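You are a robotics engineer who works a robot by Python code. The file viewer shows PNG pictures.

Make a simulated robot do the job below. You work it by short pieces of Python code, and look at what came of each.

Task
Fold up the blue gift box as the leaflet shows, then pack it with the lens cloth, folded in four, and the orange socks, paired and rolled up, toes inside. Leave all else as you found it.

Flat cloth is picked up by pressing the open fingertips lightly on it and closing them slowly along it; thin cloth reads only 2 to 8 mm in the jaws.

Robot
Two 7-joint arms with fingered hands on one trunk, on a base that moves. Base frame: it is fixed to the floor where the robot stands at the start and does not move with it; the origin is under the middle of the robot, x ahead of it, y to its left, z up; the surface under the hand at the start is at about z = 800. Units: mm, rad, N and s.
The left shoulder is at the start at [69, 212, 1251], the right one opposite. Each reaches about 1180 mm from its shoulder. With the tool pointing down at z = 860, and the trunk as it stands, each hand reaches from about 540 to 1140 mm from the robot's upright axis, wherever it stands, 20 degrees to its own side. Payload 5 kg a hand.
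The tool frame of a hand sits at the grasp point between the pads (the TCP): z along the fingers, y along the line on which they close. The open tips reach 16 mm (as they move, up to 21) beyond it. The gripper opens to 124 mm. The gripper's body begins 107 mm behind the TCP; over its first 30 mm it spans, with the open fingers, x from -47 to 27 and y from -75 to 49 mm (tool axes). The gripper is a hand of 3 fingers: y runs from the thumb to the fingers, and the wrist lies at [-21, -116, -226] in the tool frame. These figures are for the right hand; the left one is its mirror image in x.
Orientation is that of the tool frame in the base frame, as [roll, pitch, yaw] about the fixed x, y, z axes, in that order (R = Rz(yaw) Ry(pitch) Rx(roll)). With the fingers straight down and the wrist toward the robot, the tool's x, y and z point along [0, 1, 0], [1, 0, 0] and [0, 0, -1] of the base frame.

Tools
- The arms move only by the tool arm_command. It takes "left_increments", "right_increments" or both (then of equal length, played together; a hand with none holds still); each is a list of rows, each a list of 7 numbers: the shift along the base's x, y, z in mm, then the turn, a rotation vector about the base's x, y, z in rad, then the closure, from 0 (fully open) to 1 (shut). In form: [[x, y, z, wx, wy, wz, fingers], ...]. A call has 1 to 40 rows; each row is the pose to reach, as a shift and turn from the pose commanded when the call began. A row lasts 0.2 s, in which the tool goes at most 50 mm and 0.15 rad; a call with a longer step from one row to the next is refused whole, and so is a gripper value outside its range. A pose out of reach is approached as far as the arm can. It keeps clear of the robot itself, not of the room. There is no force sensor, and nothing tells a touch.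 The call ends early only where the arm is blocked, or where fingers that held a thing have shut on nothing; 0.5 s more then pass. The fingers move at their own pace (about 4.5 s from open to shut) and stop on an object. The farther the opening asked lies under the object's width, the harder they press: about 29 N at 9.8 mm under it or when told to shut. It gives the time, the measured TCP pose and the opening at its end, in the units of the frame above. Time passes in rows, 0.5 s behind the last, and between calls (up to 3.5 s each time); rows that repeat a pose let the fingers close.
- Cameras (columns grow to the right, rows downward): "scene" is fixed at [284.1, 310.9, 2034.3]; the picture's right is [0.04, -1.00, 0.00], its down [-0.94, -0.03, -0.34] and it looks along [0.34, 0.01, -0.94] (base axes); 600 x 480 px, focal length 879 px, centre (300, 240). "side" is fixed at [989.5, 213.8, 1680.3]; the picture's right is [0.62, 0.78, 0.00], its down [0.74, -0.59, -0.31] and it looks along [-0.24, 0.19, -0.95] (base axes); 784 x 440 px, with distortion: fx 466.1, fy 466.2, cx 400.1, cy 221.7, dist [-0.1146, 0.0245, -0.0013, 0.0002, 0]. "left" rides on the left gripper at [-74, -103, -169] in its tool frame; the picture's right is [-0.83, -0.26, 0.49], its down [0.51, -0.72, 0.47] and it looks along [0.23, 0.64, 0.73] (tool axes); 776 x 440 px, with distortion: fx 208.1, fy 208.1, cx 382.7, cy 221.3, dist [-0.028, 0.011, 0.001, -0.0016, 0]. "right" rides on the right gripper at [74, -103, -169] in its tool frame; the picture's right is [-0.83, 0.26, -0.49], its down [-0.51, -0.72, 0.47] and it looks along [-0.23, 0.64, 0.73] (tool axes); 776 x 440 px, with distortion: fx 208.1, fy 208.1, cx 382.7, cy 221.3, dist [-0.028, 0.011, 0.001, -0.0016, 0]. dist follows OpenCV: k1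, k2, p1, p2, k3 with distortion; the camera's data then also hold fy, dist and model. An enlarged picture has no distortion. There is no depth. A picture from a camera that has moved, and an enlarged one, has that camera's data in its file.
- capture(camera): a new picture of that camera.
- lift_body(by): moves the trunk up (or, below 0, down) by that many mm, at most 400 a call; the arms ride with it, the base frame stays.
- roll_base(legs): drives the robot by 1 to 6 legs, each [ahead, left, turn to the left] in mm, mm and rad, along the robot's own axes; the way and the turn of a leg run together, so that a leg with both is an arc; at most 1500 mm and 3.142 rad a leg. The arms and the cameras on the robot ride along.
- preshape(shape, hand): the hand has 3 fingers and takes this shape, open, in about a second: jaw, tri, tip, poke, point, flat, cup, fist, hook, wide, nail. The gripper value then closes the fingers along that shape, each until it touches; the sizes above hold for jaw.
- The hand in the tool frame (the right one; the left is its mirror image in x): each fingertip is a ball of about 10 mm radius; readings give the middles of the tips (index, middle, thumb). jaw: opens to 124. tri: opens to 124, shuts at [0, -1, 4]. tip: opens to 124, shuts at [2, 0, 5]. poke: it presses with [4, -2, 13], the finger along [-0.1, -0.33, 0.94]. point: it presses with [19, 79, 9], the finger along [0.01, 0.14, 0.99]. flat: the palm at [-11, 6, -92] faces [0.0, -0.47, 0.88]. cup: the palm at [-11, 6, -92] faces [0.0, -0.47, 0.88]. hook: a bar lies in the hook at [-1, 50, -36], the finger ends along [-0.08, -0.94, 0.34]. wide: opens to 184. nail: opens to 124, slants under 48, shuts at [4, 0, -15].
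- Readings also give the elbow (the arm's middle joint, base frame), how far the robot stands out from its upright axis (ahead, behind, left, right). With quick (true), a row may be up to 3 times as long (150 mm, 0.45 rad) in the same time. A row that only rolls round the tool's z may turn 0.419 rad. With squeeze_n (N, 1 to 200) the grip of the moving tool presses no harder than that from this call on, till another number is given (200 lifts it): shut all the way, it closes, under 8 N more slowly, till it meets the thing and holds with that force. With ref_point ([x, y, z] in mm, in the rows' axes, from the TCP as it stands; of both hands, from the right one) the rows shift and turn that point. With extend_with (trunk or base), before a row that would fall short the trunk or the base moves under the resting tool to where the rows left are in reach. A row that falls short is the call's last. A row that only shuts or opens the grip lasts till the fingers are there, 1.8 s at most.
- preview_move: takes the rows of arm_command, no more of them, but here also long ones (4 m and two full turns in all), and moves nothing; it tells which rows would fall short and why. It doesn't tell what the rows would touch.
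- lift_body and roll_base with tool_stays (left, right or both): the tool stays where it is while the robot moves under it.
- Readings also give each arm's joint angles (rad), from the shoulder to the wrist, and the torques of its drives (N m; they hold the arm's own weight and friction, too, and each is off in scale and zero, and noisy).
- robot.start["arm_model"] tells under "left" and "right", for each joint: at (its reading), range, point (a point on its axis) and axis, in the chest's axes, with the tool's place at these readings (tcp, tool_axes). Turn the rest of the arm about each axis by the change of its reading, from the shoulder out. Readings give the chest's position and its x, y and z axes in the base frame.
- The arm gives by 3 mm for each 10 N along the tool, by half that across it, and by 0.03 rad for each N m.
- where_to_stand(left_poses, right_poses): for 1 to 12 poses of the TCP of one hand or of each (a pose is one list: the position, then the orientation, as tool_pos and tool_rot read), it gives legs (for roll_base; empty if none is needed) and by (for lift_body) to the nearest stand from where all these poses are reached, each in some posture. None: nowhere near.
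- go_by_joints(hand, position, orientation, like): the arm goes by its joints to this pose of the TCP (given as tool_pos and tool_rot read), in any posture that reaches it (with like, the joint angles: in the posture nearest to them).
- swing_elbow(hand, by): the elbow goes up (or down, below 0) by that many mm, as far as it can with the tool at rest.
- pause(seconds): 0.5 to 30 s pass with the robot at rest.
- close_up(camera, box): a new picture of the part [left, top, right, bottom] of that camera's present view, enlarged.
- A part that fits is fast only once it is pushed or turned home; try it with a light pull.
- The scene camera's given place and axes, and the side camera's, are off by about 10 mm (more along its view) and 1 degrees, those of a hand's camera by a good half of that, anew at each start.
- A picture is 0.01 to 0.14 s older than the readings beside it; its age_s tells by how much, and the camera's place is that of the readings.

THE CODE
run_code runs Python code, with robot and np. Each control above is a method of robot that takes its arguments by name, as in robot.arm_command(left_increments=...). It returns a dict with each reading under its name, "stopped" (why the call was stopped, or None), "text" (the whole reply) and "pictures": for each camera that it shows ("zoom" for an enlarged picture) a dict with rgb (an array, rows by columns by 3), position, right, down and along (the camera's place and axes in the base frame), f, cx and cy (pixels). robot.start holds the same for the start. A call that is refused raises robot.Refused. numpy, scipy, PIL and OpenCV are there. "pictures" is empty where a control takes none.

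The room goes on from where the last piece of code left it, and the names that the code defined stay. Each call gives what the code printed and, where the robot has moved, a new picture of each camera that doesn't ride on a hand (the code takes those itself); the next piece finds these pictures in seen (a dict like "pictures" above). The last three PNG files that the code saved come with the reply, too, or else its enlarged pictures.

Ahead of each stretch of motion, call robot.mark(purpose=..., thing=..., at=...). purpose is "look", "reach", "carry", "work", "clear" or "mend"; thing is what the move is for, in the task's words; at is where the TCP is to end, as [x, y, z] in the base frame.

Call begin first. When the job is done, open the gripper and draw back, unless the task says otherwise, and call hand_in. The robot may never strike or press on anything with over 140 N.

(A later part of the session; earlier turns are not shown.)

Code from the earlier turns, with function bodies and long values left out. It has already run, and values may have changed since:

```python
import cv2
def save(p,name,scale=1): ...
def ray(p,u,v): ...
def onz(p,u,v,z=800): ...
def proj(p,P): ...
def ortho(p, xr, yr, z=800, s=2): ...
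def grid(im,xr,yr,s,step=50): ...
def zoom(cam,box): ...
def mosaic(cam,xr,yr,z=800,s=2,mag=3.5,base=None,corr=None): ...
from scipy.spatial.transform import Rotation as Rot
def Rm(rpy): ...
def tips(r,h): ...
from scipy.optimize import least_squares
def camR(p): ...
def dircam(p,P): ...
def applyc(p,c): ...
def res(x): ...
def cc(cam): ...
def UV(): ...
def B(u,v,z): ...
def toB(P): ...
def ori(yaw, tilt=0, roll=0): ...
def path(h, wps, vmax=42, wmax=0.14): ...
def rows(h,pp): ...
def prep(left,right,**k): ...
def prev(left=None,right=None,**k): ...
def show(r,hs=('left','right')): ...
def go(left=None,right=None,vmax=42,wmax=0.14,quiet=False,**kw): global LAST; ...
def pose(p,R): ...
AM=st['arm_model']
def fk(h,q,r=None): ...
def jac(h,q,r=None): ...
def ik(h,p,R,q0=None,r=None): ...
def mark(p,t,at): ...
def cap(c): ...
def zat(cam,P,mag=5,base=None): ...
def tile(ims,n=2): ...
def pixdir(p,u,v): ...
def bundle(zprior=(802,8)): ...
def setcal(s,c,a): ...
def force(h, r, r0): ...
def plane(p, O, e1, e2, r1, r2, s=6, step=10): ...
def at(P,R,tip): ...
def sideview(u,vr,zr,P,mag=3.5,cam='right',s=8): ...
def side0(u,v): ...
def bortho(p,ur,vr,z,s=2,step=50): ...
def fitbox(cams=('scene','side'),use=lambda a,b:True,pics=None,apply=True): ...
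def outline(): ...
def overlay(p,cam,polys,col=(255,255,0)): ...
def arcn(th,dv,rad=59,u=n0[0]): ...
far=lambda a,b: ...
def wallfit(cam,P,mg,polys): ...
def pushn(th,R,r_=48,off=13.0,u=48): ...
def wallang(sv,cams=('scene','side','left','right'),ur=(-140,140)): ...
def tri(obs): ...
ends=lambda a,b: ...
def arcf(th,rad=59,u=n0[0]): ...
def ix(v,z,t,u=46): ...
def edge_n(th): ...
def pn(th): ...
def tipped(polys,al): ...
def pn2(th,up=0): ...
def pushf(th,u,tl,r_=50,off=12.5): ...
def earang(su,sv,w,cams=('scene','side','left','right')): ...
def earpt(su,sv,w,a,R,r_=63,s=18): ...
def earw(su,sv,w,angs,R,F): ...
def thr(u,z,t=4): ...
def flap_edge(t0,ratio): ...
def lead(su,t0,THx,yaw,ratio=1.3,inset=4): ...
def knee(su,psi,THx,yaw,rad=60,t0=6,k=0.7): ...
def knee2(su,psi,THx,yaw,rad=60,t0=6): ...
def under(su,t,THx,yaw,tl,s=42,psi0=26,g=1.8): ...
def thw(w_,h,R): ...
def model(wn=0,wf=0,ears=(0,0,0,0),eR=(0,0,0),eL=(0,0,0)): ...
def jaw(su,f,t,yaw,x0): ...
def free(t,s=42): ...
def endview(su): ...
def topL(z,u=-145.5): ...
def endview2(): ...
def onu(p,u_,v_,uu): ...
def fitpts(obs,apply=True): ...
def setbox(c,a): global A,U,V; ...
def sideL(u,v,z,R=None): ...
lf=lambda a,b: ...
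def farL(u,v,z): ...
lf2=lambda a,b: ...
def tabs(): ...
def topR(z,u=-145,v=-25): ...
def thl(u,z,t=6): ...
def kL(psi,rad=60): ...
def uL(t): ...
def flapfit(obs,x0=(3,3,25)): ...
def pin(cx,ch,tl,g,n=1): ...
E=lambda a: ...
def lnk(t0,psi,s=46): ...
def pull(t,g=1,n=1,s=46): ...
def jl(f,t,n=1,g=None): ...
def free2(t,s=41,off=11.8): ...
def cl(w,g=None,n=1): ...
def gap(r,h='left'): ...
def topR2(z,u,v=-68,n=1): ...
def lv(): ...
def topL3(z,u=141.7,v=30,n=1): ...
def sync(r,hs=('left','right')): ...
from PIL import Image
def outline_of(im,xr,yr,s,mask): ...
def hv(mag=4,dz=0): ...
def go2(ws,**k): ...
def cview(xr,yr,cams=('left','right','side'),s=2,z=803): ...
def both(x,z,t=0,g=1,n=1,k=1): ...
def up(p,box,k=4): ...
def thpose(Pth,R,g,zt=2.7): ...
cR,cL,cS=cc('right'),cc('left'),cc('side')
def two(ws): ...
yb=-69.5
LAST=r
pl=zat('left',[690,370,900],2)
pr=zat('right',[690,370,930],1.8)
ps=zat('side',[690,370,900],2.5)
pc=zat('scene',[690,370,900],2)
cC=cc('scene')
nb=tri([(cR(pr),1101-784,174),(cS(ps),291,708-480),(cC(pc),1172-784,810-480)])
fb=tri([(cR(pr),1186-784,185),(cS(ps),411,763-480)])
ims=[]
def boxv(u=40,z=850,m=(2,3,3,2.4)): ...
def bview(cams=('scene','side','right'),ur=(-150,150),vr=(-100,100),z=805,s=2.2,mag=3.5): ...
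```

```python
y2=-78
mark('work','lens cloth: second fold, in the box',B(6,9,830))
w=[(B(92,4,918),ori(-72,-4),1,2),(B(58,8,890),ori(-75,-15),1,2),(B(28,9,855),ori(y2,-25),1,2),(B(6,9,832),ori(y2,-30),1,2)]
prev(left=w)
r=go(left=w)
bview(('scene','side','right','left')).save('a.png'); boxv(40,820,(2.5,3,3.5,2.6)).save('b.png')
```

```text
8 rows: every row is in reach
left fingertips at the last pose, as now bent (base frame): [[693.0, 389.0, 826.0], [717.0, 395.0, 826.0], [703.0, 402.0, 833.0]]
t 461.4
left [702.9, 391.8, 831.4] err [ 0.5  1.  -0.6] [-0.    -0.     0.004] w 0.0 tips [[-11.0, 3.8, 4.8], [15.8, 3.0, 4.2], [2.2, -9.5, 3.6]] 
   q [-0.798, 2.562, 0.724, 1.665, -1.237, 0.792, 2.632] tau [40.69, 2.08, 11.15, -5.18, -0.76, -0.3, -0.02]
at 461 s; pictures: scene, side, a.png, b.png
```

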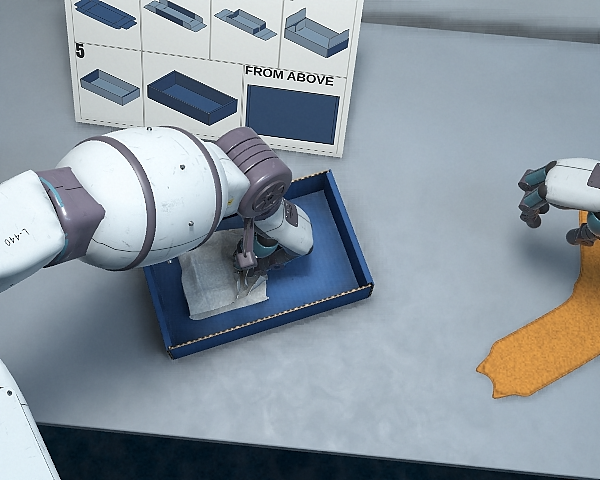

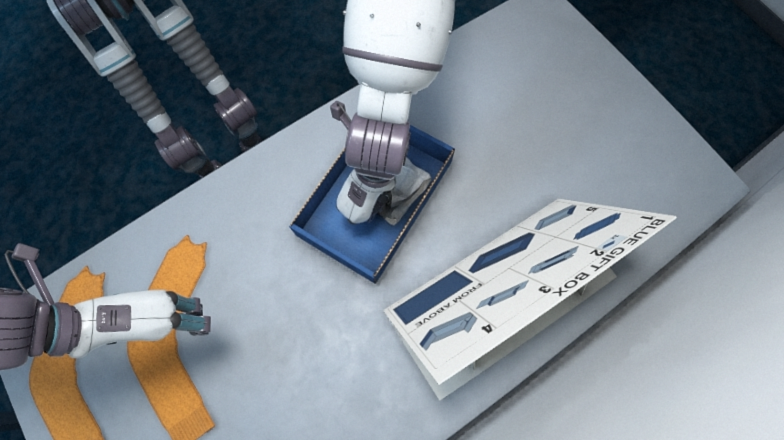

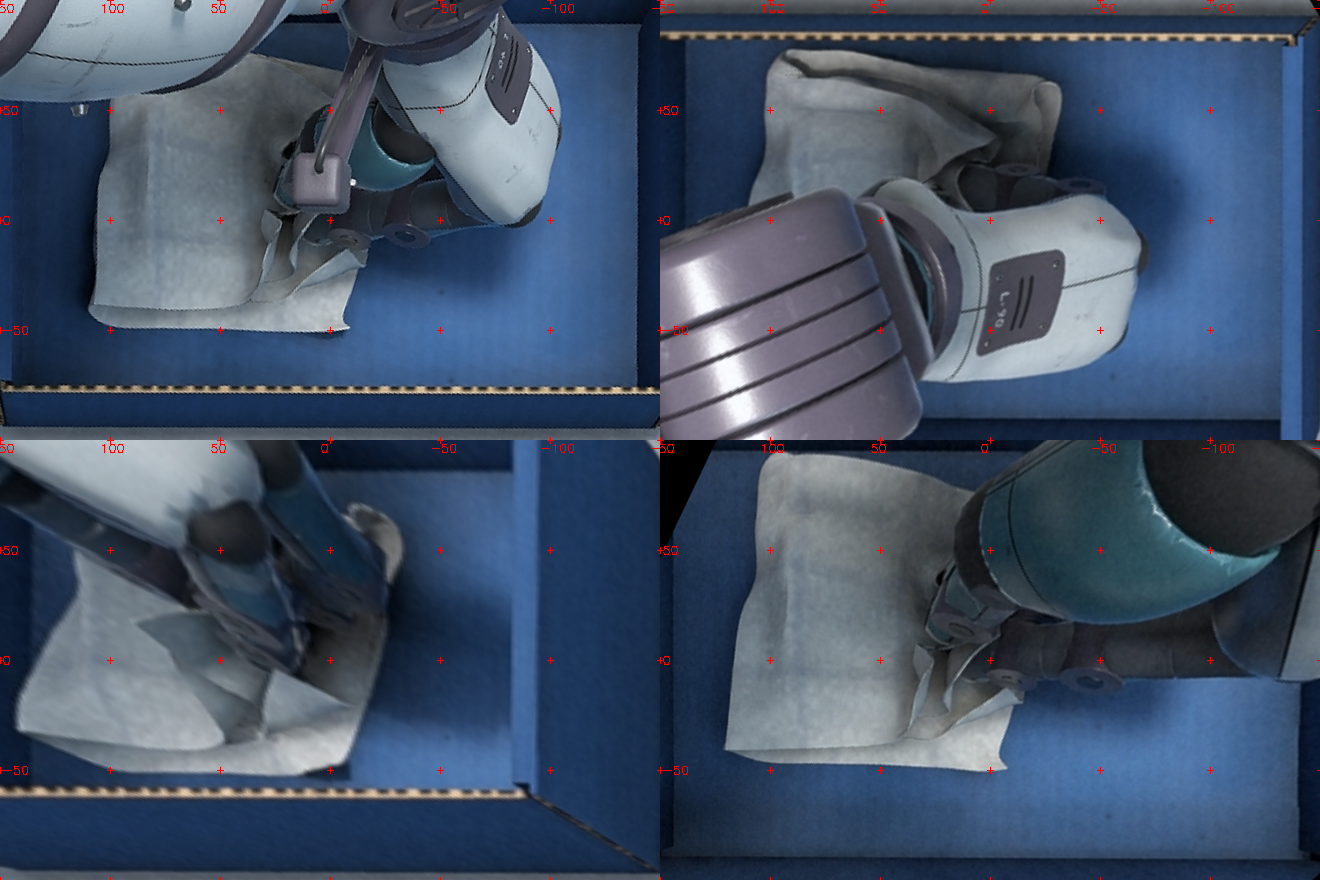

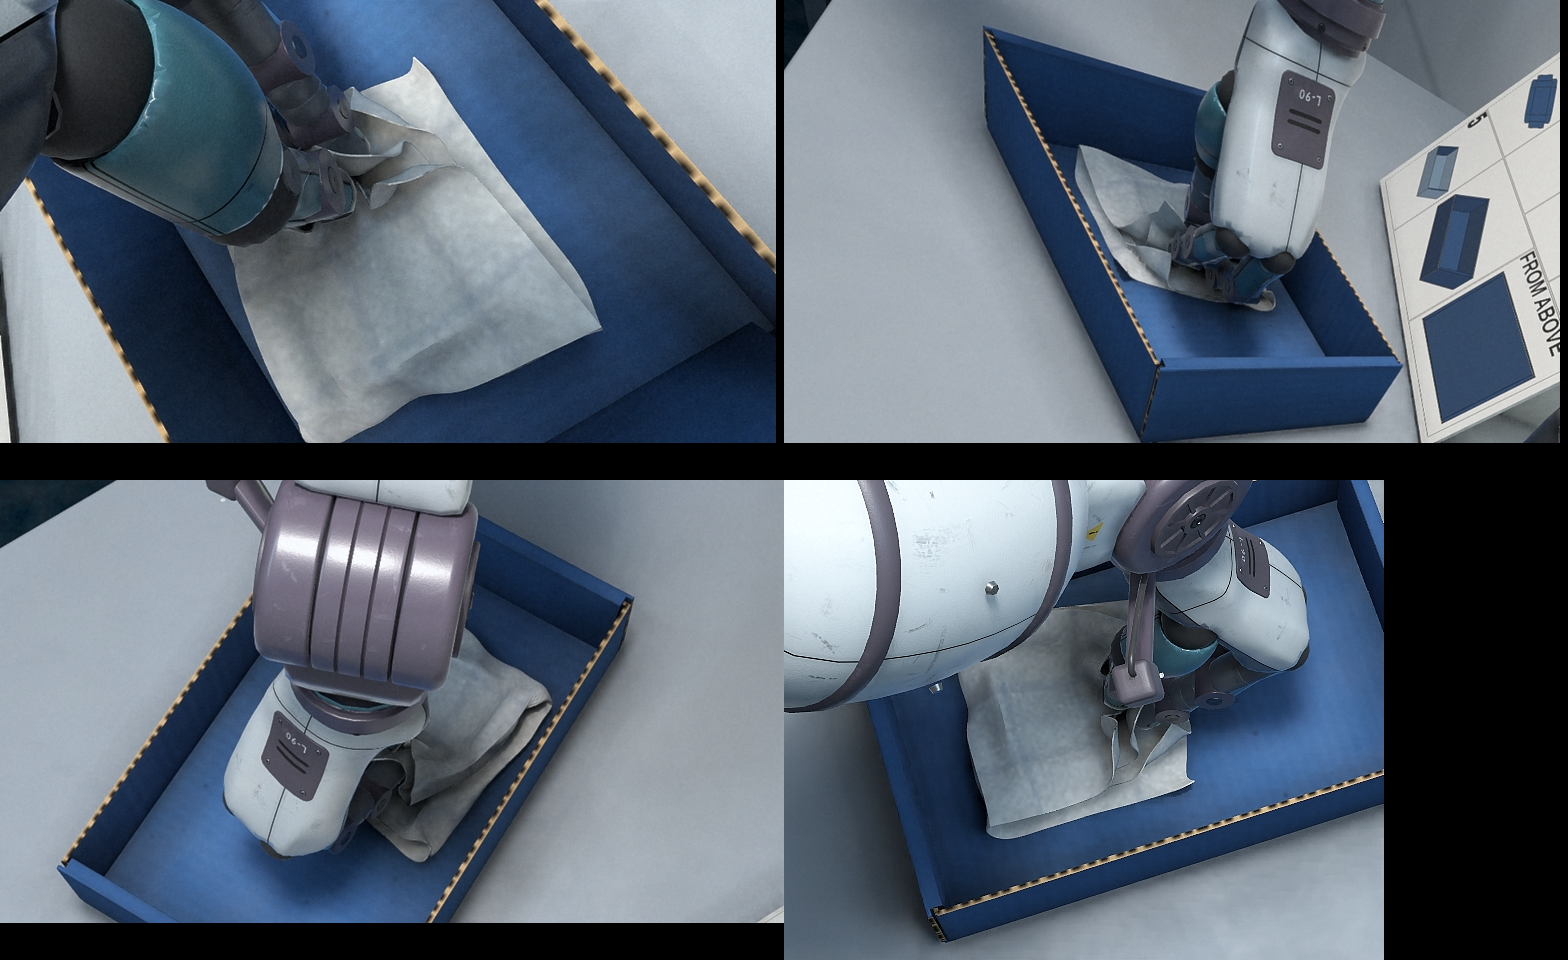

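```python
Pth=np.array(B(9,6,831))
w=[thpose(Pth,ori(y2,-28),1.0,3.5)]
for g,t in ((0.93,-22),(0.87,-16),(0.81,-10),(0.76,-6)): w.append(thpose(Pth,ori(y2,t),g,3))
r=go(left=w,quiet=True)
mark('clear','lens cloth',B(-60,0,930))
w=[thpose(B(-8,4,830),ori(y2,-4),0.76,3),thpose(B(-24,2,836),ori(y2,-2),0.76,3),(B(-58,0,875),ori(y2,0),0.76,1),(B(-70,-5,925),ori(y2+8,0),0.76,2)]
r=go(left=w)
bview(('scene','side','right','left')).save('a.png'); boxv(40,820,(2.5,3,3.5,2.6)).save('b.png')
```

```text
t 464.6
left [715.8, 316.2, 924.4] err [-0.2  1.5 -0.6] [-0.003 -0.003 -0.005] w 29.6 tips [[-8.2, 25.2, 4.8], [15.8, 24.1, 4.8], [-0.2, -25.5, 3.9]] 
   q [-0.827, 2.318, 0.96, 1.794, -1.087, 0.552, 2.56] tau [36.89, 2.38, 15.47, -2.89, -0.35, -1.01, 0.07]
at 465 s; pictures: scene, side, a.png, b.png
```

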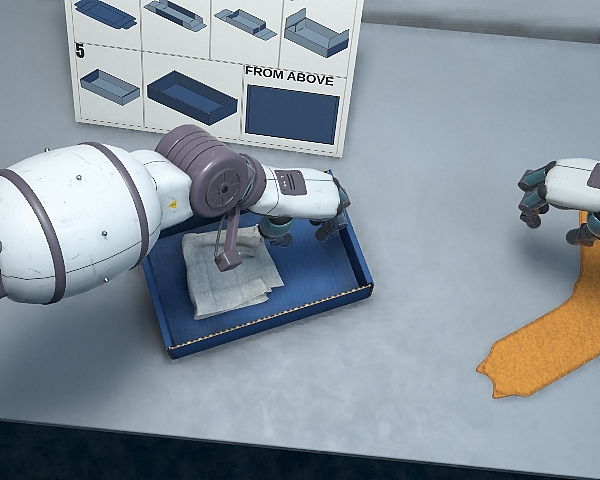

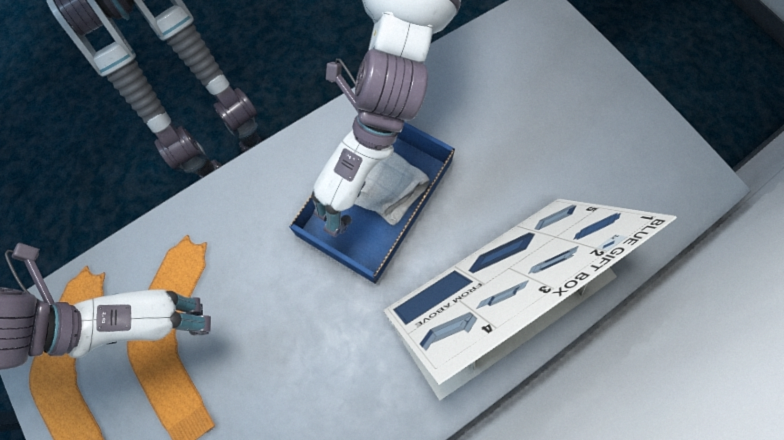

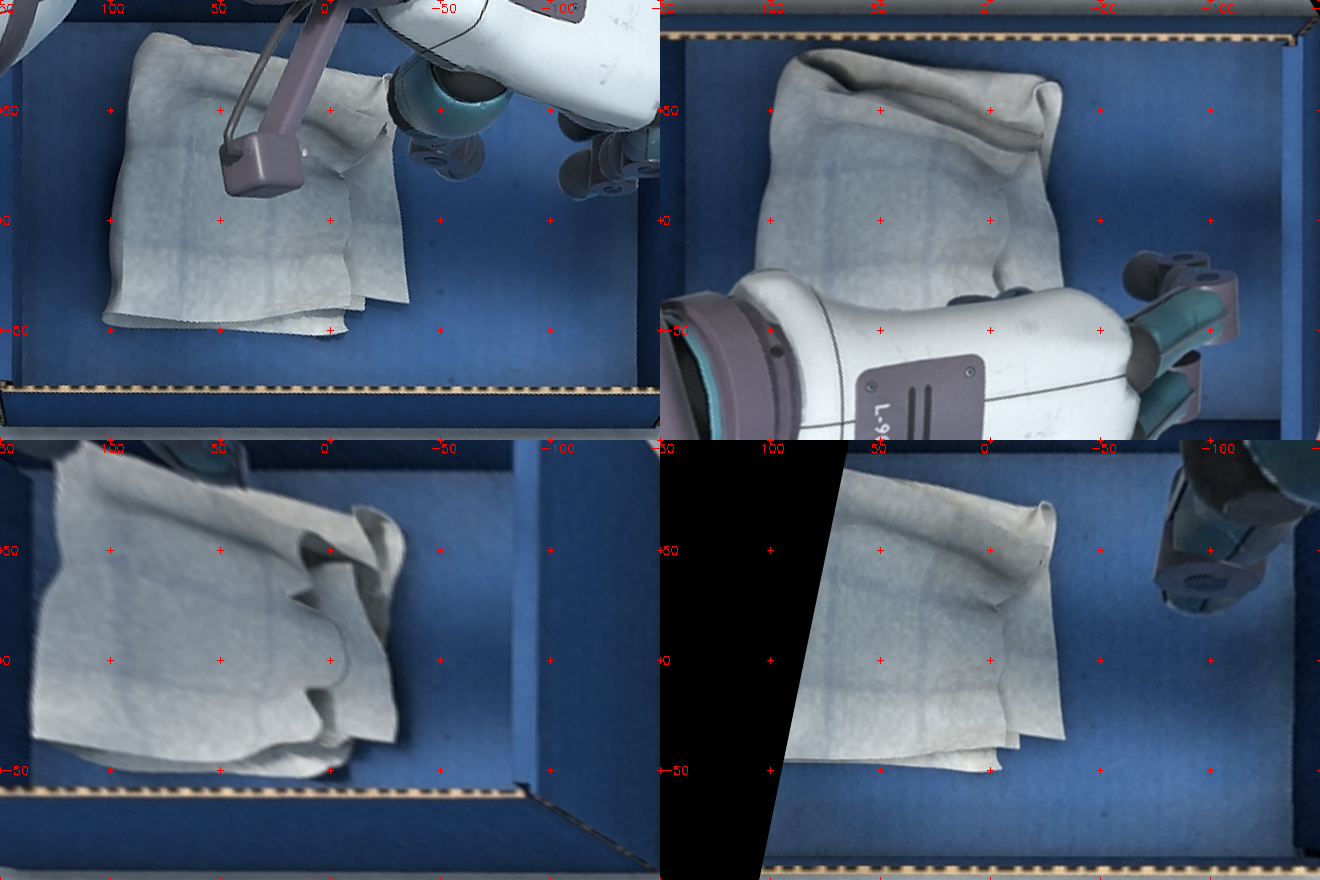

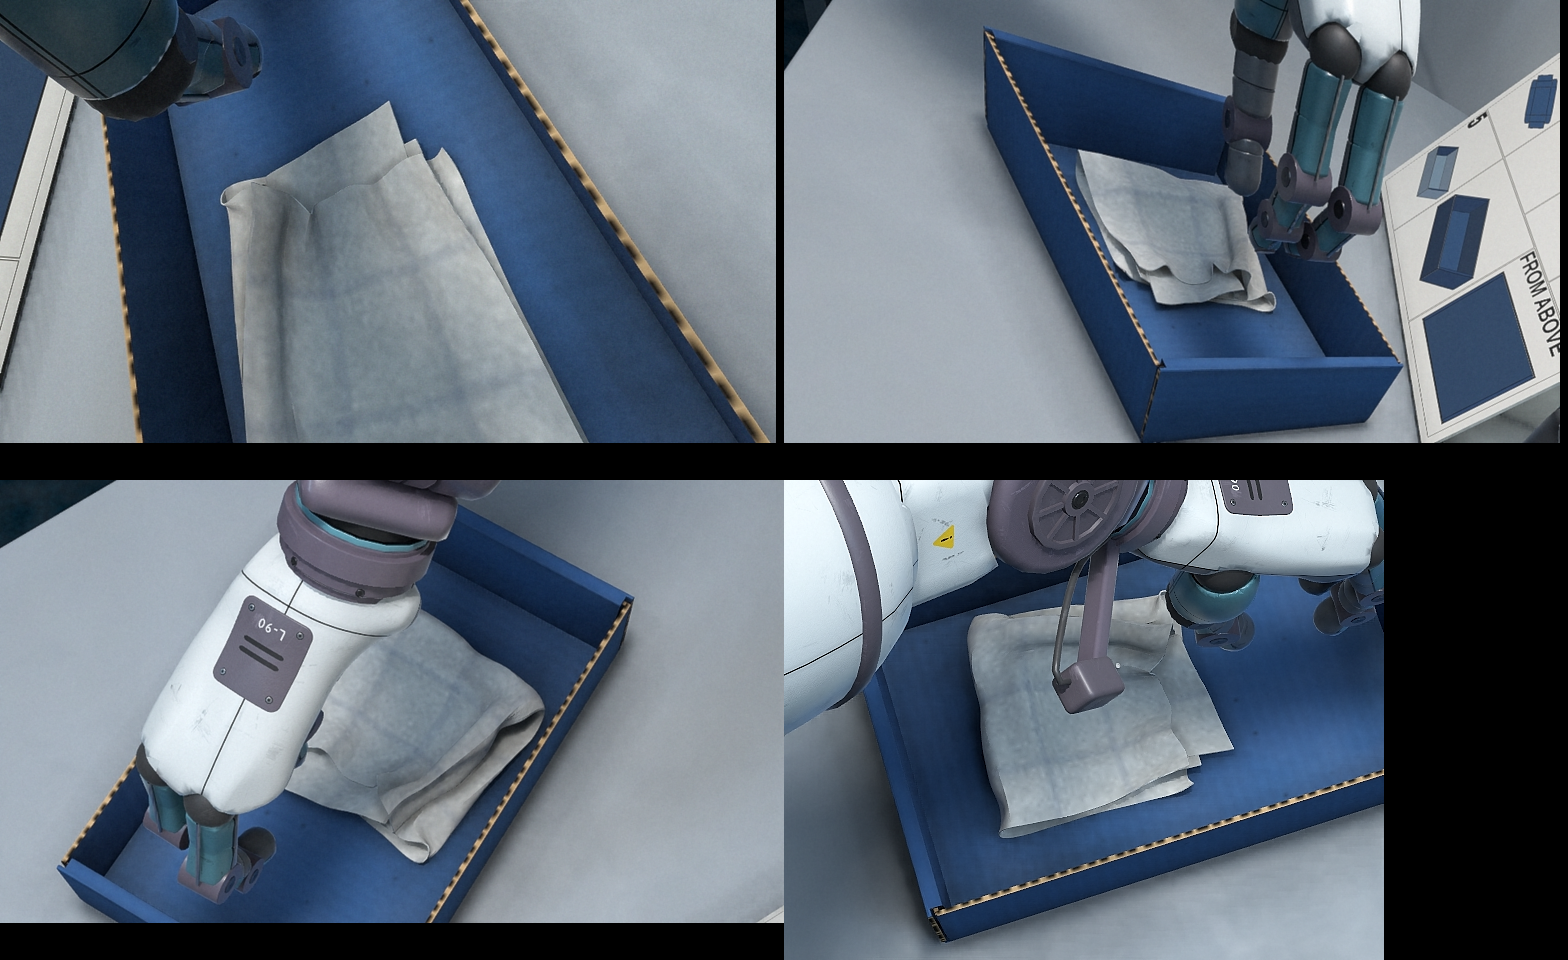

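```python
xr,yr=(400,950),(-480,130)
a=grid(mosaic('side',xr,yr,802,1.5,3,corr=cc('side')),xr,yr,1.5); b=grid(mosaic('left',xr,yr,802,1.5,4,corr=cc('left')),xr,yr,1.5)
Image.fromarray(np.hstack([a,b])).save('a.png')
tile([cap('left'),cap('right'),zat('left',[650,-400,800],3.5)]).save('b.png')
```

```text
at 465 s; pictures: a.png, b.png
```

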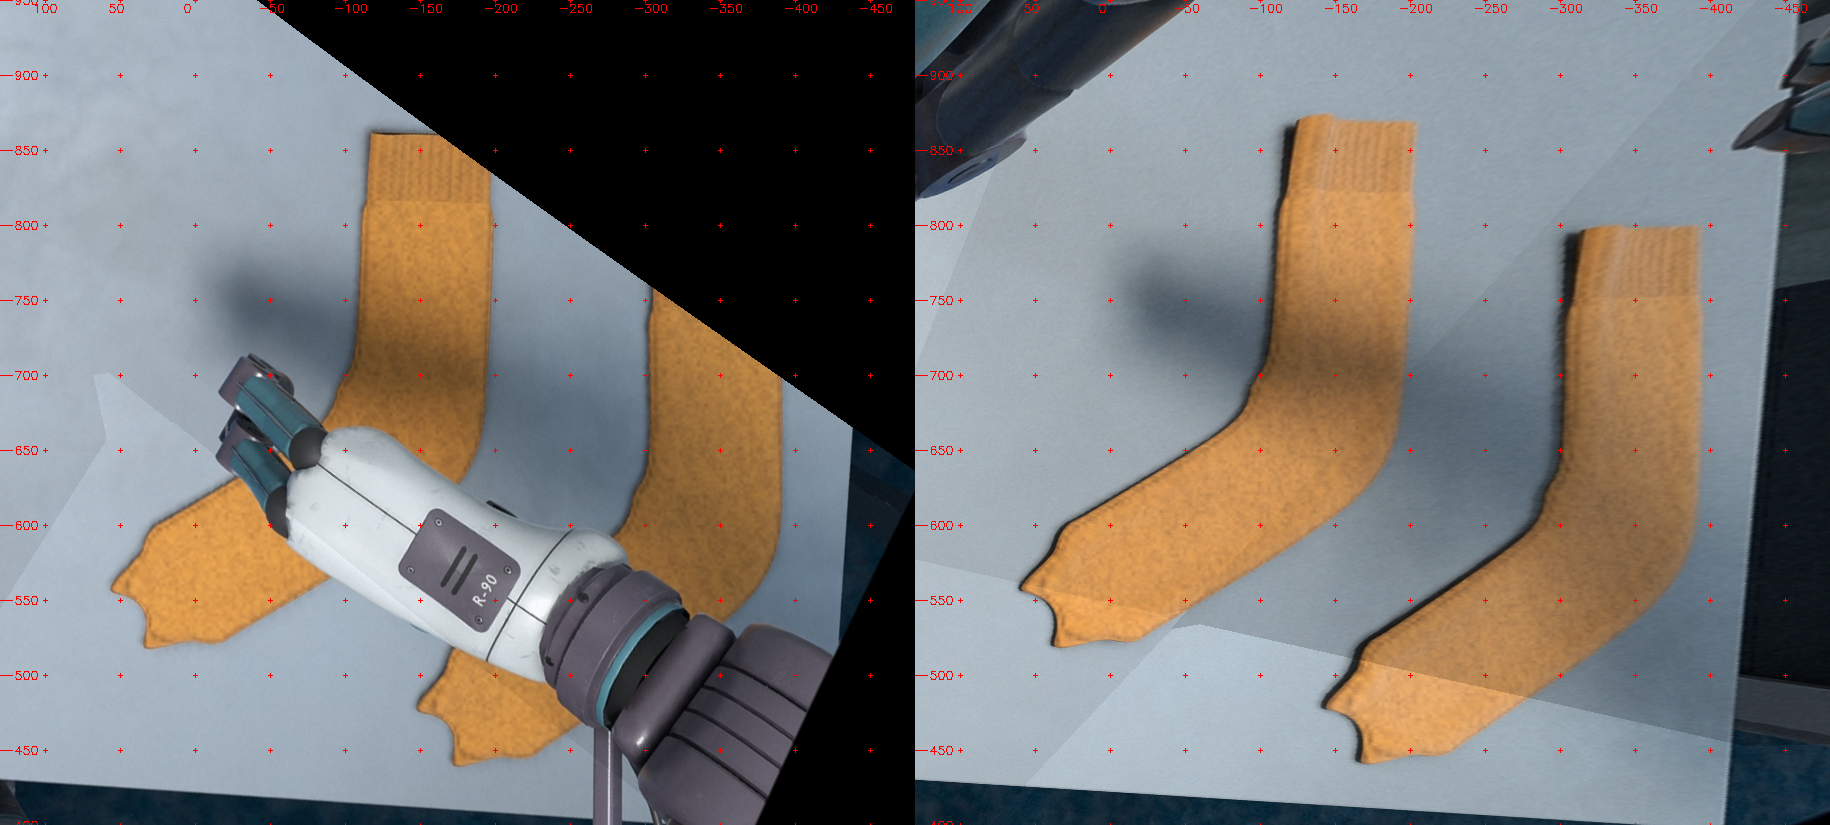

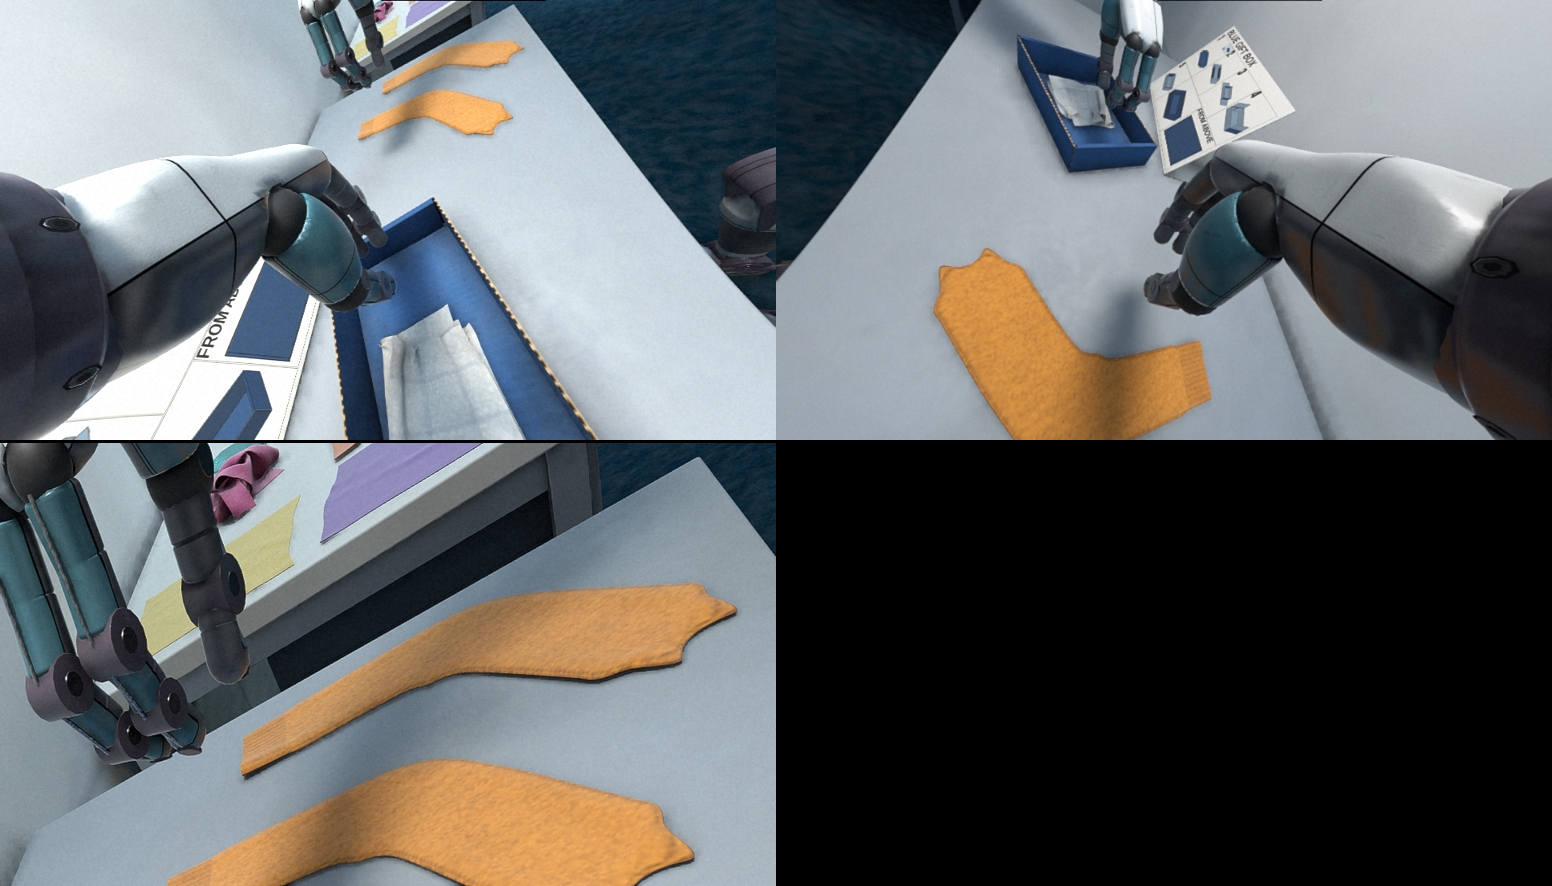

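```python
tile([zat('side',[850,-140,803],6),zat('left',[850,-150,803],6),zat('right',[560,20,803],5),zat('right',[840,-150,803],5),zat('scene',[560,20,803],5),zat('left',[560,20,803],6)]).save('b.png')
```

```text
at 465 s; pictures: b.png
```

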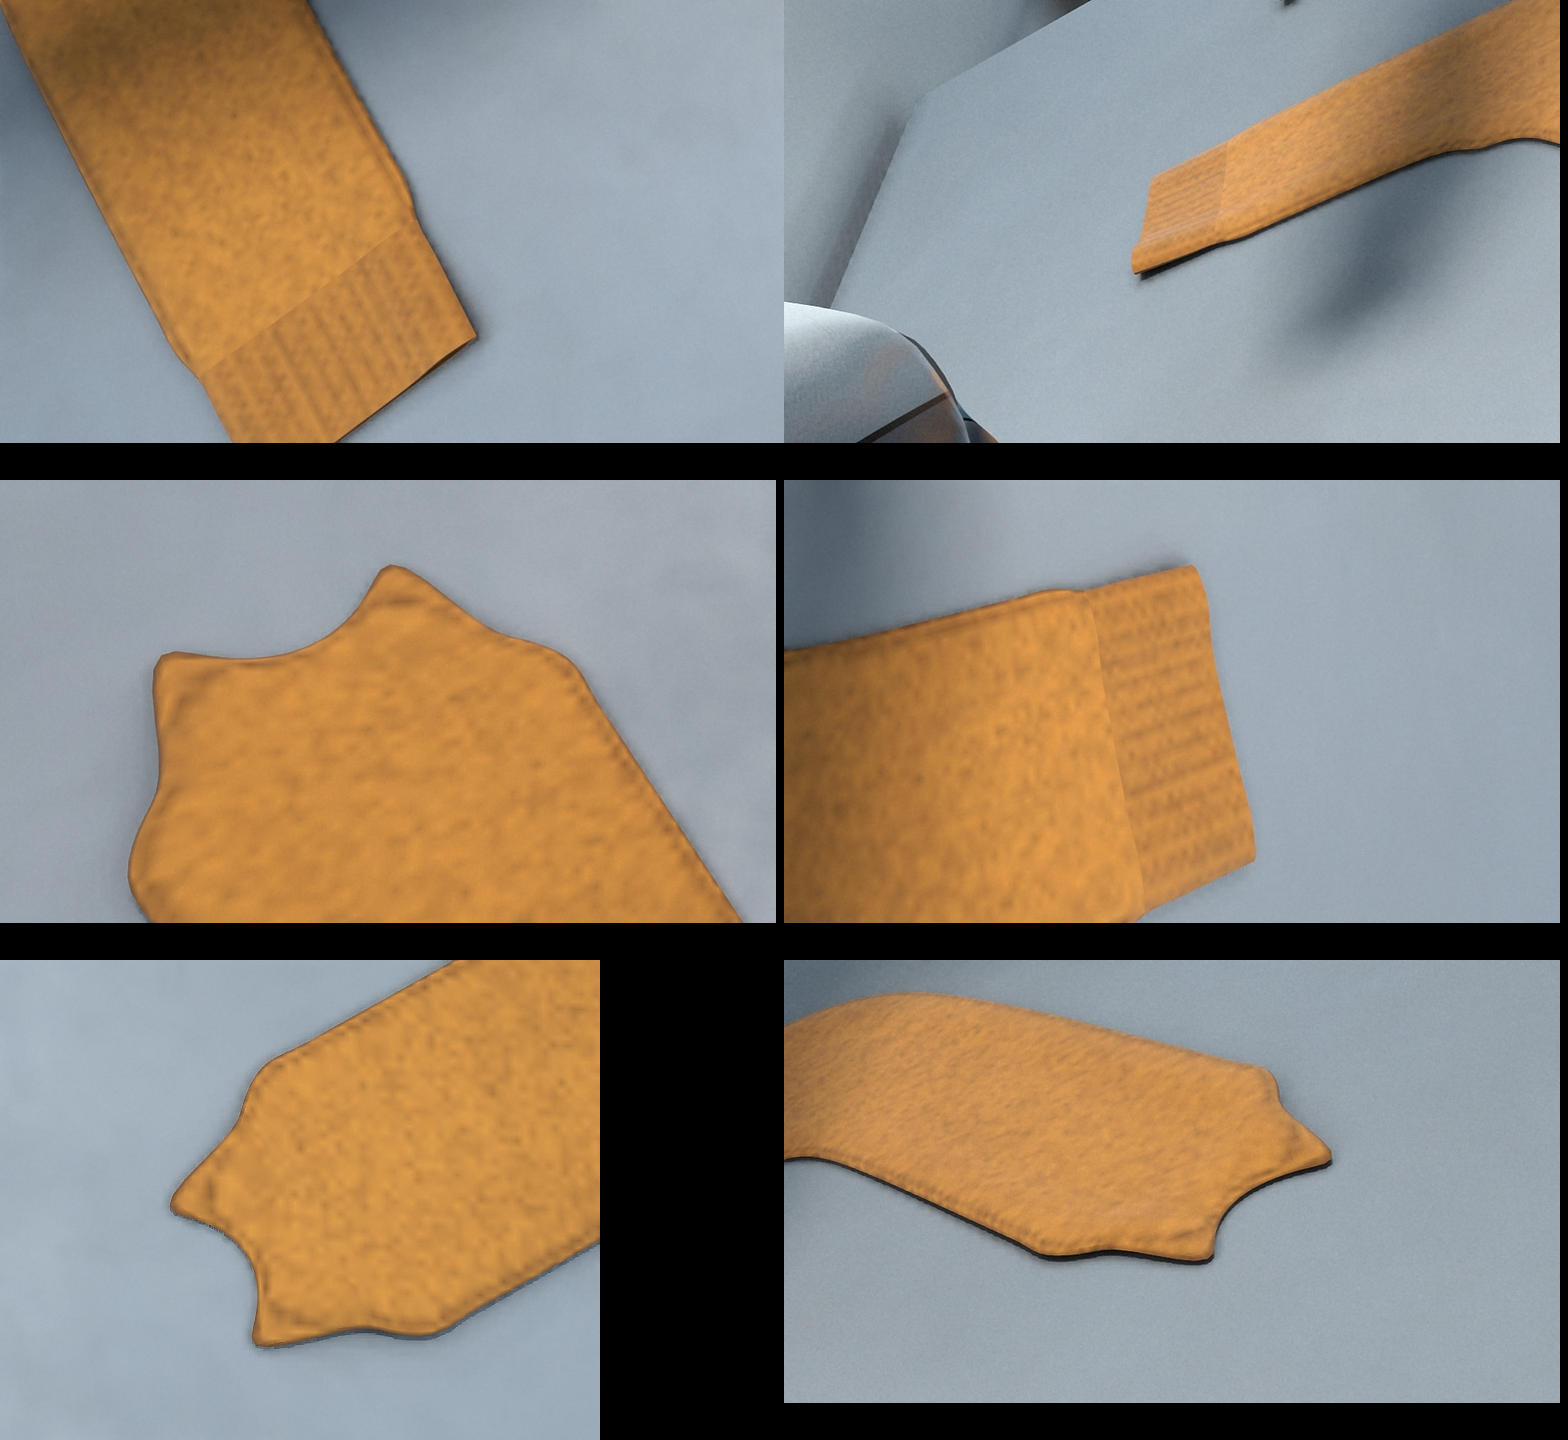

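```python
T2=np.array([481.6,-193.9]); T1=np.array([560.1,10.2]); C1=np.array([839,-157.]); C2=np.array([766.5,-346.])
for base in ((-90,-190),(-120,-190)):
    d=np.array([3.0-base[0],190.8-base[1]]); P=lambda p,z: np.r_[p+d,z]
    print(base)
    prev(left=[(P(T2+[40,40],880),ori(0),0.8,6),(P(T2,815),ori(33.5),0.8,4),(P((T1+T2)/2,900),ori(32),1,4),(P(T1,820),ori(31),1,4)],
         right=[(P(C2,880),ori(80),0.8,6),(P(C2,815),ori(90.5),0.8,4),(P((C1+C2)/2,900),ori(89),1,4),(P(C1,820),ori(88),1,4)],vmax=100,wmax=0.3)
```

```text
(-90, -190)
18 rows: left hand would fall short: row 2, 3, 4, 5, 6, 7, 8, 9, 10, 11, 12, 13, 14, 15, 16, 17, 18 (row 2: joint 2, 7 at its end (1 is at the shoulder); short by 19.0 mm and 0.157 rad; another posture of the arm reaches the last pose; with extend_with the robot looks for a place from which the rows are in reach)
left fingertips at the last pose, as now bent (base frame): [[679.0, 398.0, 815.0], [667.0, 419.0, 815.0], [631.0, 379.0, 816.0]]
right fingertips at the last pose, as now bent (base frame): [[923.0, 251.0, 816.0], [948.0, 252.0, 816.0], [930.0, 197.0, 817.0]]
(-120, -190)
18 rows: left hand would fall short: row 2, 3, 4, 5, 6, 7, 8, 9, 10, 11, 12, 13, 14, 15, 16, 17, 18 (row 2: joint 2, 7 at its end (1 is at the shoulder); short by 15.0 mm and 0.157 rad; another posture of the arm reaches the last pose; with extend_with the robot looks for a place from which the rows are in reach)
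right hand would fall short: row 17, 18 (row 17: the arm is stretched; short by 10.0 mm and 0.0 rad; the last pose is in reach with the trunk moved by -50.0 mm; with extend_with the robot looks for a place from which the rows are in reach)
left fingertips at the last pose, as now bent (base frame): [[709.0, 398.0, 815.0], [697.0, 419.0, 815.0], [661.0, 379.0, 816.0]]
right fingertips at the last pose, as now bent (base frame): [[953.0, 251.0, 816.0], [978.0, 252.0, 816.0], [960.0, 197.0, 817.0]]
at 465 s; pictures: scene, side
```

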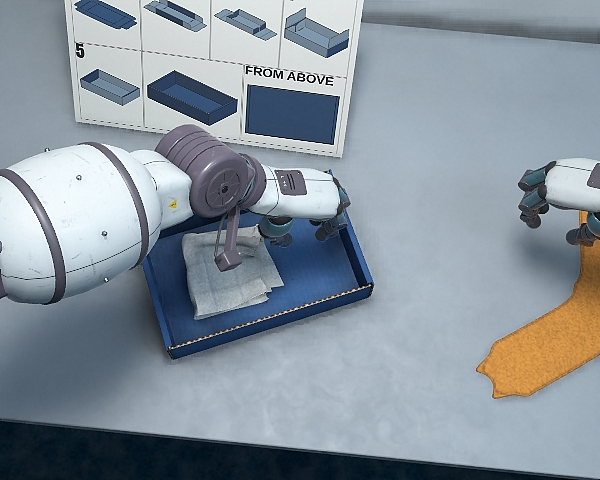

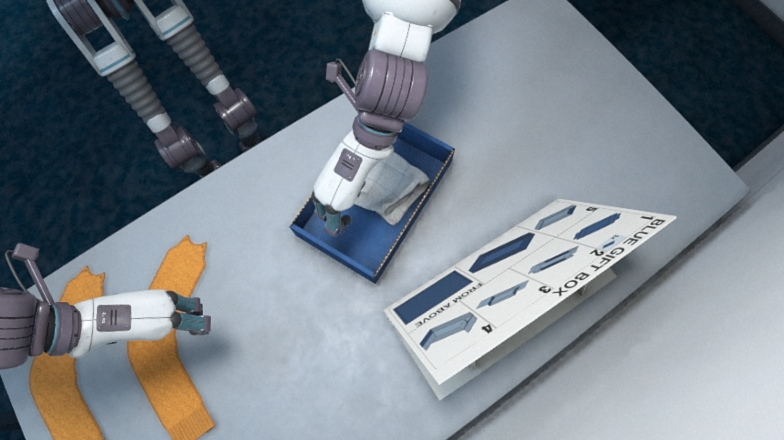

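```python
for base in ((-80,-190),(-80,-260)):
    d=np.array([3.0-base[0],190.8-base[1]]); P=lambda p,z: np.r_[p+d,z]
    print(base)
    prev(left=[(P(T2+[40,40],880),ori(-60),0.8,6),(P(T2,815),ori(-56.5),0.8,4),(P((T1+T2)/2,900),ori(-58),1,4),(P(T1,820),ori(-59),1,4),(P(T1+[25,-42],830),ori(-59,-55),1,6)],
         right=[(P(C2,880),ori(80),0.8,6),(P(C2,815),ori(90.5),0.8,4),(P((C1+C2)/2,900),ori(89),1,4),(P(C1,820),ori(88),1,4),(P(C1-[50,150],920),ori(60),1,6)],vmax=100,wmax=0.3)
```

```text
(-80, -190)
24 rows: left hand would fall short: row 4, 5, 6, 7, 8, 9, 10, 11, 12, 13, 14, 15, 21, 22, 23, 24 (row 4: joint 2, 7 at its end (1 is at the shoulder); short by 10.0 mm and 0.017 rad; another posture of the arm reaches the last pose; with extend_with the robot looks for a place from which the rows are in reach)
left fingertips at the last pose, as now bent (base frame): [[667.0, 338.0, 807.0], [687.0, 350.0, 807.0], [659.0, 366.0, 849.0]]
right fingertips at the last pose, as now bent (base frame): [[876.0, 102.0, 916.0], [898.0, 90.0, 916.0], [857.0, 51.0, 917.0]]
(-80, -260)
24 rows: left hand would fall short: row 6, 7, 8, 9, 10 (row 6: joint 2, 7 at its end (1 is at the shoulder); short by 22.0 mm and 0.035 rad; another posture of the arm reaches the last pose; with extend_with the robot looks for a place from which the rows are in reach)
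left fingertips at the last pose, as now bent (base frame): [[667.0, 408.0, 807.0], [687.0, 420.0, 807.0], [659.0, 436.0, 849.0]]
right fingertips at the last pose, as now bent (base frame): [[876.0, 172.0, 916.0], [898.0, 160.0, 916.0], [857.0, 121.0, 917.0]]
at 465 s; pictures: scene, side
```

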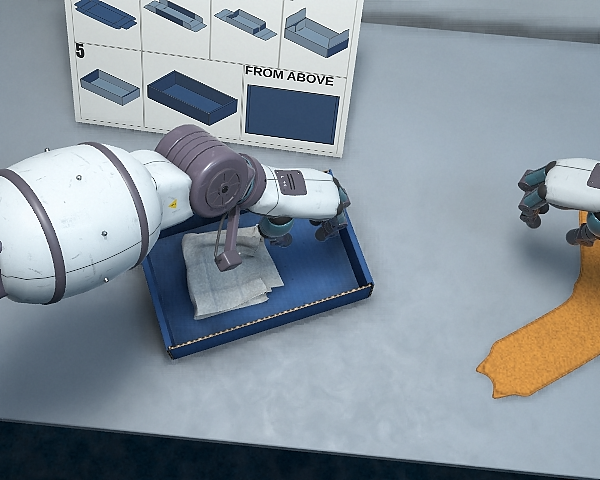

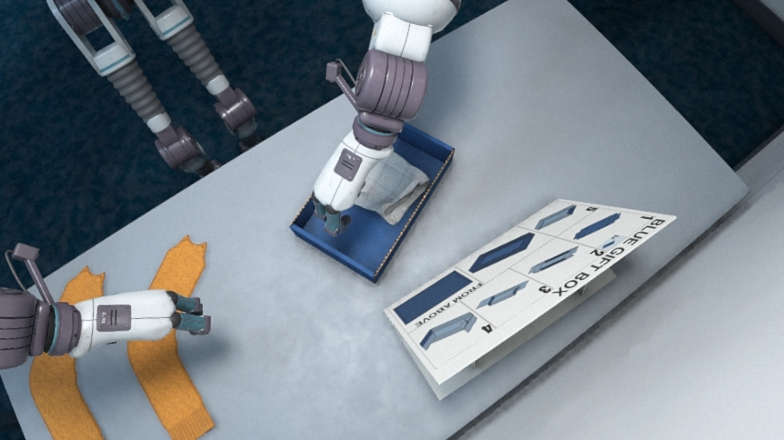

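```python
def fake(base,hd=0,dz=0):
    r=dict(LAST); b=np.array(LAST['robot x, y, heading']); Rz=Rot.from_euler('z',hd-b[2]).as_matrix()
    r['chest position']=(Rz@(np.array(LAST['chest position'])-[b[0],b[1],0])+[base[0],base[1],dz]).tolist(); r['chest axes']=(np.array(LAST['chest axes'])@Rz.T).tolist(); return r
def best(h,p,R,r,q0=None):
    rg=np.array(AM[h]['range']); mid=rg.mean(1); hw=(rg[:,1]-rg[:,0])/2; q0=np.array(q0 if q0 is not None else LAST[h+'_joint angles'])
    def f(q):
        p1,R1,_=fk(h,q,r); m=np.minimum(q-rg[:,0],rg[:,1]-q)
        return np.r_[p1-p,Rot.from_matrix(R1@R.T).as_rotvec()*300,1.5*np.exp(-m*2.5)]
    s=least_squares(f,np.clip(q0,rg[:,0]+.03,rg[:,1]-.03),bounds=(rg[:,0],rg[:,1]),max_nfev=150); q=s.x
    return q,np.linalg.norm(s.fun[:6]),np.minimum(q-rg[:,0],rg[:,1]-q).min(),fk(h,q,r)[2][3]
keys=[(np.r_[T2,815],ori(-56.5)),(np.r_[T1,815],ori(-59)),(np.r_[T1+[25,-42],830],ori(-59,-55)),([620,-90,830],ori(-55,-55)),([620,-90,825],ori(-55,35)),([720,-150,830],ori(-10,-50)),([900,-157,850],ori(0,28)),(B(-85,0,840),ori(-69))]
for base,hd in (((-80,-260),0),((-100,-330),0),((-100,-190),-0.3),((-120,-100),-0.45)):
    r=fake(base,hd); print(base,hd); q=np.array([-0.3,2.0,0.3,1.9,0,0.3,1.5])
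    for p,R in keys:
        q,e,m,el=best('left',np.array(p,float),R,r,q); print('  ',q.round(2),'err %.1f margin %.2f'%(e,m),el.round())
```

```text
(-80, -260) 0
   [-0.91  2.39  0.79  2.16  0.67 -0.44  0.96] err 0.0 margin 0.18 [ 350.  263. 1301.]
   [-0.67  2.22  0.47  1.9  -0.82  0.2   2.27] err 0.0 margin 0.34 [ 275.  324. 1350.]
   [-1.12  2.57  1.15  1.51 -1.55  1.46  3.  ] err 18.0 margin 0.00 [ 406.  186. 1233.]
   [-1.15  2.57  1.25  1.47 -1.54  1.45  3.  ] err 54.5 margin 0.00 [ 406.  185. 1223.]
   [-0.91  2.27  0.54  1.86 -1.57 -0.55  3.  ] err 18.2 margin 0.00 [ 309.  308. 1285.]
   [-1.06  2.57  0.99  1.16 -0.84  1.06  3.  ] err 179.4 margin 0.00 [ 405.  189. 1252.]
   [-1.15  2.57  1.1   1.48  0.15 -0.76  1.87] err 38.7 margin 0.00 [ 405.  187. 1218.]
   [-0.97  2.34  0.52  0.81 -0.01  1.1   1.28] err 0.0 margin 0.18 [ 335.  283. 1270.]
(-100, -330) 0
   [-0.83  2.29  0.69  2.12  0.85 -0.32  0.7 ] err 0.0 margin 0.28 [ 292.  230. 1317.]
   [-0.69  2.14  0.49  1.78 -0.62  0.34  1.99] err 0.0 margin 0.43 [ 226.  278. 1333.]
   [-0.98  2.55  0.93  1.49 -1.47  1.32  2.95] err 0.0 margin 0.02 [ 379.  128. 1282.]
   [-1.15  2.57  1.22  1.4  -1.58  1.48  3.  ] err 15.6 margin 0.00 [ 386.  116. 1222.]
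   [-0.83  2.26  0.41  1.83 -1.57 -0.63  3.  ] err 44.9 margin 0.00 [ 279.  244. 1305.]
   [-1.11  2.57  1.08  1.03 -0.98  1.19  3.  ] err 147.5 margin 0.00 [ 386.  117. 1233.]
   [-1.15  2.57  1.07  1.36  0.15 -0.67  1.88] err 11.9 margin 0.00 [ 385.  118. 1217.]
   [-1.15  2.52  0.01  0.35  0.65  1.4   1.13] err 8.3 margin 0.00 [ 354.  163. 1199.]
(-100, -190) -0.3
   [-0.78  2.22  0.6   2.24  0.43 -0.51  1.3 ] err 0.0 margin 0.27 [ 422.  257. 1322.]
   [-0.36  2.11  0.03  2.02 -0.2   0.02  1.75] err 0.0 margin 0.46 [ 344.  325. 1392.]
   [-0.72  2.57  0.45  1.62 -1.09  1.02  3.  ] err 20.8 margin 0.00 [ 474.  115. 1378.]
   [-0.86  2.57  0.67  1.43 -1.11  1.18  3.  ] err 35.2 margin 0.00 [ 488.  105. 1326.]
   [-0.78  2.01  0.38  1.93 -1.52 -0.58  2.95] err 0.0 margin 0.05 [ 358.  340. 1288.]
   [-0.87  2.57  0.47  1.14 -0.41  0.97  3.  ] err 125.5 margin 0.00 [ 488.  110. 1318.]
   [-1.    2.47  0.81  1.5   0.21 -0.89  2.11] err 0.0 margin 0.10 [ 483.  143. 1268.]
   [-0.64  1.98  0.26  1.11 -0.09  0.93  1.33] err 0.0 margin 0.51 [ 341.  352. 1310.]
(-120, -100) -0.45
   [-0.79  2.24  0.63  2.21  0.43 -0.59  1.43] err 0.0 margin 0.30 [ 467.  256. 1321.]
   [-0.4   1.82  0.24  2.07  1.17 -0.3   0.31] err 0.0 margin 0.44 [ 340.  427. 1306.]
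   [-0.87  2.36  0.77  1.62  1.79 -1.25  0.12] err 0.0 margin 0.20 [ 491.  195. 1310.]
   [-0.96  2.47  0.87  1.44  1.85 -1.31  0.12] err 0.0 margin 0.10 [ 505.  144. 1288.]
   [-0.73  2.04  0.28  1.97  1.89  0.68 -0.36] err 0.0 margin 0.43 [ 416.  347. 1303.]
   [-1.04  2.54  0.92  1.03  2.1  -1.28  0.54] err 0.0 margin 0.02 [ 511.  105. 1257.]
   [-0.99  2.45  0.78  1.46  0.29 -0.94  2.13] err 0.0 margin 0.12 [ 504.  155. 1272.]
   [-0.36  1.77  0.17  1.28 -0.4   0.82  1.58] err 0.0 margin 0.79 [ 325.  441. 1294.]
at 465 s; pictures: none, as the robot has not moved
```

```python
for base,hd in (((-80,-190),0),((-80,-260),0),((-100,-190),-0.3)):
    r=fake(base,hd); print(base,hd); q=np.array([1.7,1.0,-1.5,2.0,1.2,-1.2,0.2])
    for p,R in keys:
        q,e,m,el=best('left',np.array(p,float),R,r,q); print('  ',q.round(2),'err %.1f margin %.2f'%(e,m),el.round())
print(LAST['left_joint angles'],LAST['left_elbow'],LAST['right_joint angles'],LAST['right_elbow'])
```

```text
(-80, -190) 0
   [ 1.44  0.78 -1.39  2.14  0.85 -0.98  0.4 ] err 0.0 margin 0.38 [ 294.  334. 1051.]
   [ 1.35  1.06 -1.19  1.94  1.35 -0.84 -0.26] err 0.0 margin 0.57 [ 201.  424. 1096.]
   [ 1.99  0.48 -1.94  1.51  1.56 -1.5   0.01] err 0.0 margin 0.51 [ 427.  213. 1221.]
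   [ 1.98  0.33 -1.93  1.32  1.63 -1.51  0.03] err 0.0 margin 0.50 [ 449.  149. 1215.]
   [ 0.94  0.88 -0.83  1.85  1.6  -0.37 -0.7 ] err 0.0 margin 0.66 [160. 377. 976.]
   [ 1.9   0.19 -1.81  0.83  1.75 -1.5   0.45] err 0.0 margin 0.51 [ 459.   81. 1181.]
   [ 1.53  0.41 -1.32  1.34  0.05 -0.92  1.31] err 0.0 margin 0.81 [ 388.  183. 1041.]
   [ 1.55  0.95 -1.13  1.01  1.94 -1.25 -1.32] err 0.0 margin 0.75 [ 266.  392. 1123.]
(-80, -260) 0
   [ 1.37  0.92 -1.31  2.16  0.94 -0.93  0.26] err 0.0 margin 0.35 [ 244.  313. 1064.]
   [ 1.27  1.15 -1.1   1.9   1.48 -0.85 -0.44] err 0.0 margin 0.62 [ 163.  376. 1107.]
   [ 1.99  0.59 -1.93  1.55  1.52 -1.5  -0.06] err 0.0 margin 0.51 [ 402.  193. 1221.]
   [ 1.98  0.45 -1.93  1.38  1.59 -1.5  -0.03] err 0.0 margin 0.50 [ 431.  133. 1217.]
   [ 0.77  0.87 -0.55  1.81  1.76 -0.54 -0.93] err 0.0 margin 0.70 [115. 308. 954.]
   [ 1.91  0.3  -1.82  0.9   1.75 -1.49  0.41] err 0.0 margin 0.52 [ 450.   63. 1187.]
   [ 1.49  0.51 -1.25  1.38  0.07 -0.86  1.25] err 0.0 margin 0.92 [ 364.  159. 1036.]
   [ 1.59  0.92 -1.15  0.81  1.99 -1.34 -1.48] err 0.0 margin 0.66 [ 278.  315. 1131.]
(-100, -190) -0.3
   [ 1.23  1.12 -1.19  2.24  0.8  -0.91  0.5 ] err 0.0 margin 0.27 [ 318.  339. 1088.]
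   [ 0.58  1.35 -0.46  2.02  1.38 -0.75 -0.26] err 0.0 margin 0.49 [ 209.  423. 1136.]
   [ 1.97  0.88 -1.9   1.65  1.52 -1.51  0.06] err 0.0 margin 0.50 [ 446.  226. 1218.]
   [ 1.97  0.74 -1.91  1.49  1.59 -1.51  0.09] err 0.0 margin 0.50 [ 474.  166. 1218.]
   [ 0.92  1.32 -1.01  1.93  0.73  0.09  0.4 ] err 0.0 margin 0.58 [ 240.  406. 1128.]
   [ 1.91  0.63 -1.8   1.08  1.75 -1.46  0.55] err 0.0 margin 0.55 [ 488.  116. 1195.]
   [ 1.35  0.76 -1.07  1.5   0.03 -0.97  1.31] err 0.0 margin 1.02 [ 402.  197. 1031.]
   [ 1.01  1.26 -0.58  1.11  1.97 -1.25 -1.33] err 0.0 margin 0.76 [ 266.  391. 1127.]
[-0.827, 2.318, 0.96, 1.794, -1.087, 0.552, 2.56] [417.8, 728.0, 1329.1] [1.906, 1.03, -1.541, 1.827, 1.676, -0.888, -0.314] [334.8, -416.9, 1217.9]
at 465 s; pictures: none, as the robot has not moved
```

```python
mark('reach','orange socks: step in front of them',[640,-85,924])
r=robot.roll_base(legs=[[-78,-410,0.018]]); LAST=r; sync(r); print(r['stopped'],r['robot x, y, heading'],r['left_tool_pos'],r['right_tool_pos'],r['right_elbow'])
xr,yr=(400,900),(-440,100)
Image.fromarray(np.hstack([grid(mosaic(c,xr,yr,803,1.3,3,corr=cc(c)),xr,yr,1.3) for c in ('left','right','side')])).save('a.png')
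tile([cap('left'),cap('right')]).save('b.png')
```

```text
None [-75.1, -208.7, -0.001] [634.8, -71.0, 924.2] [640.1, -408.8, 964.6] [266.0, -811.0, 1218.0]
at 469 s; pictures: scene, side, b.png
```

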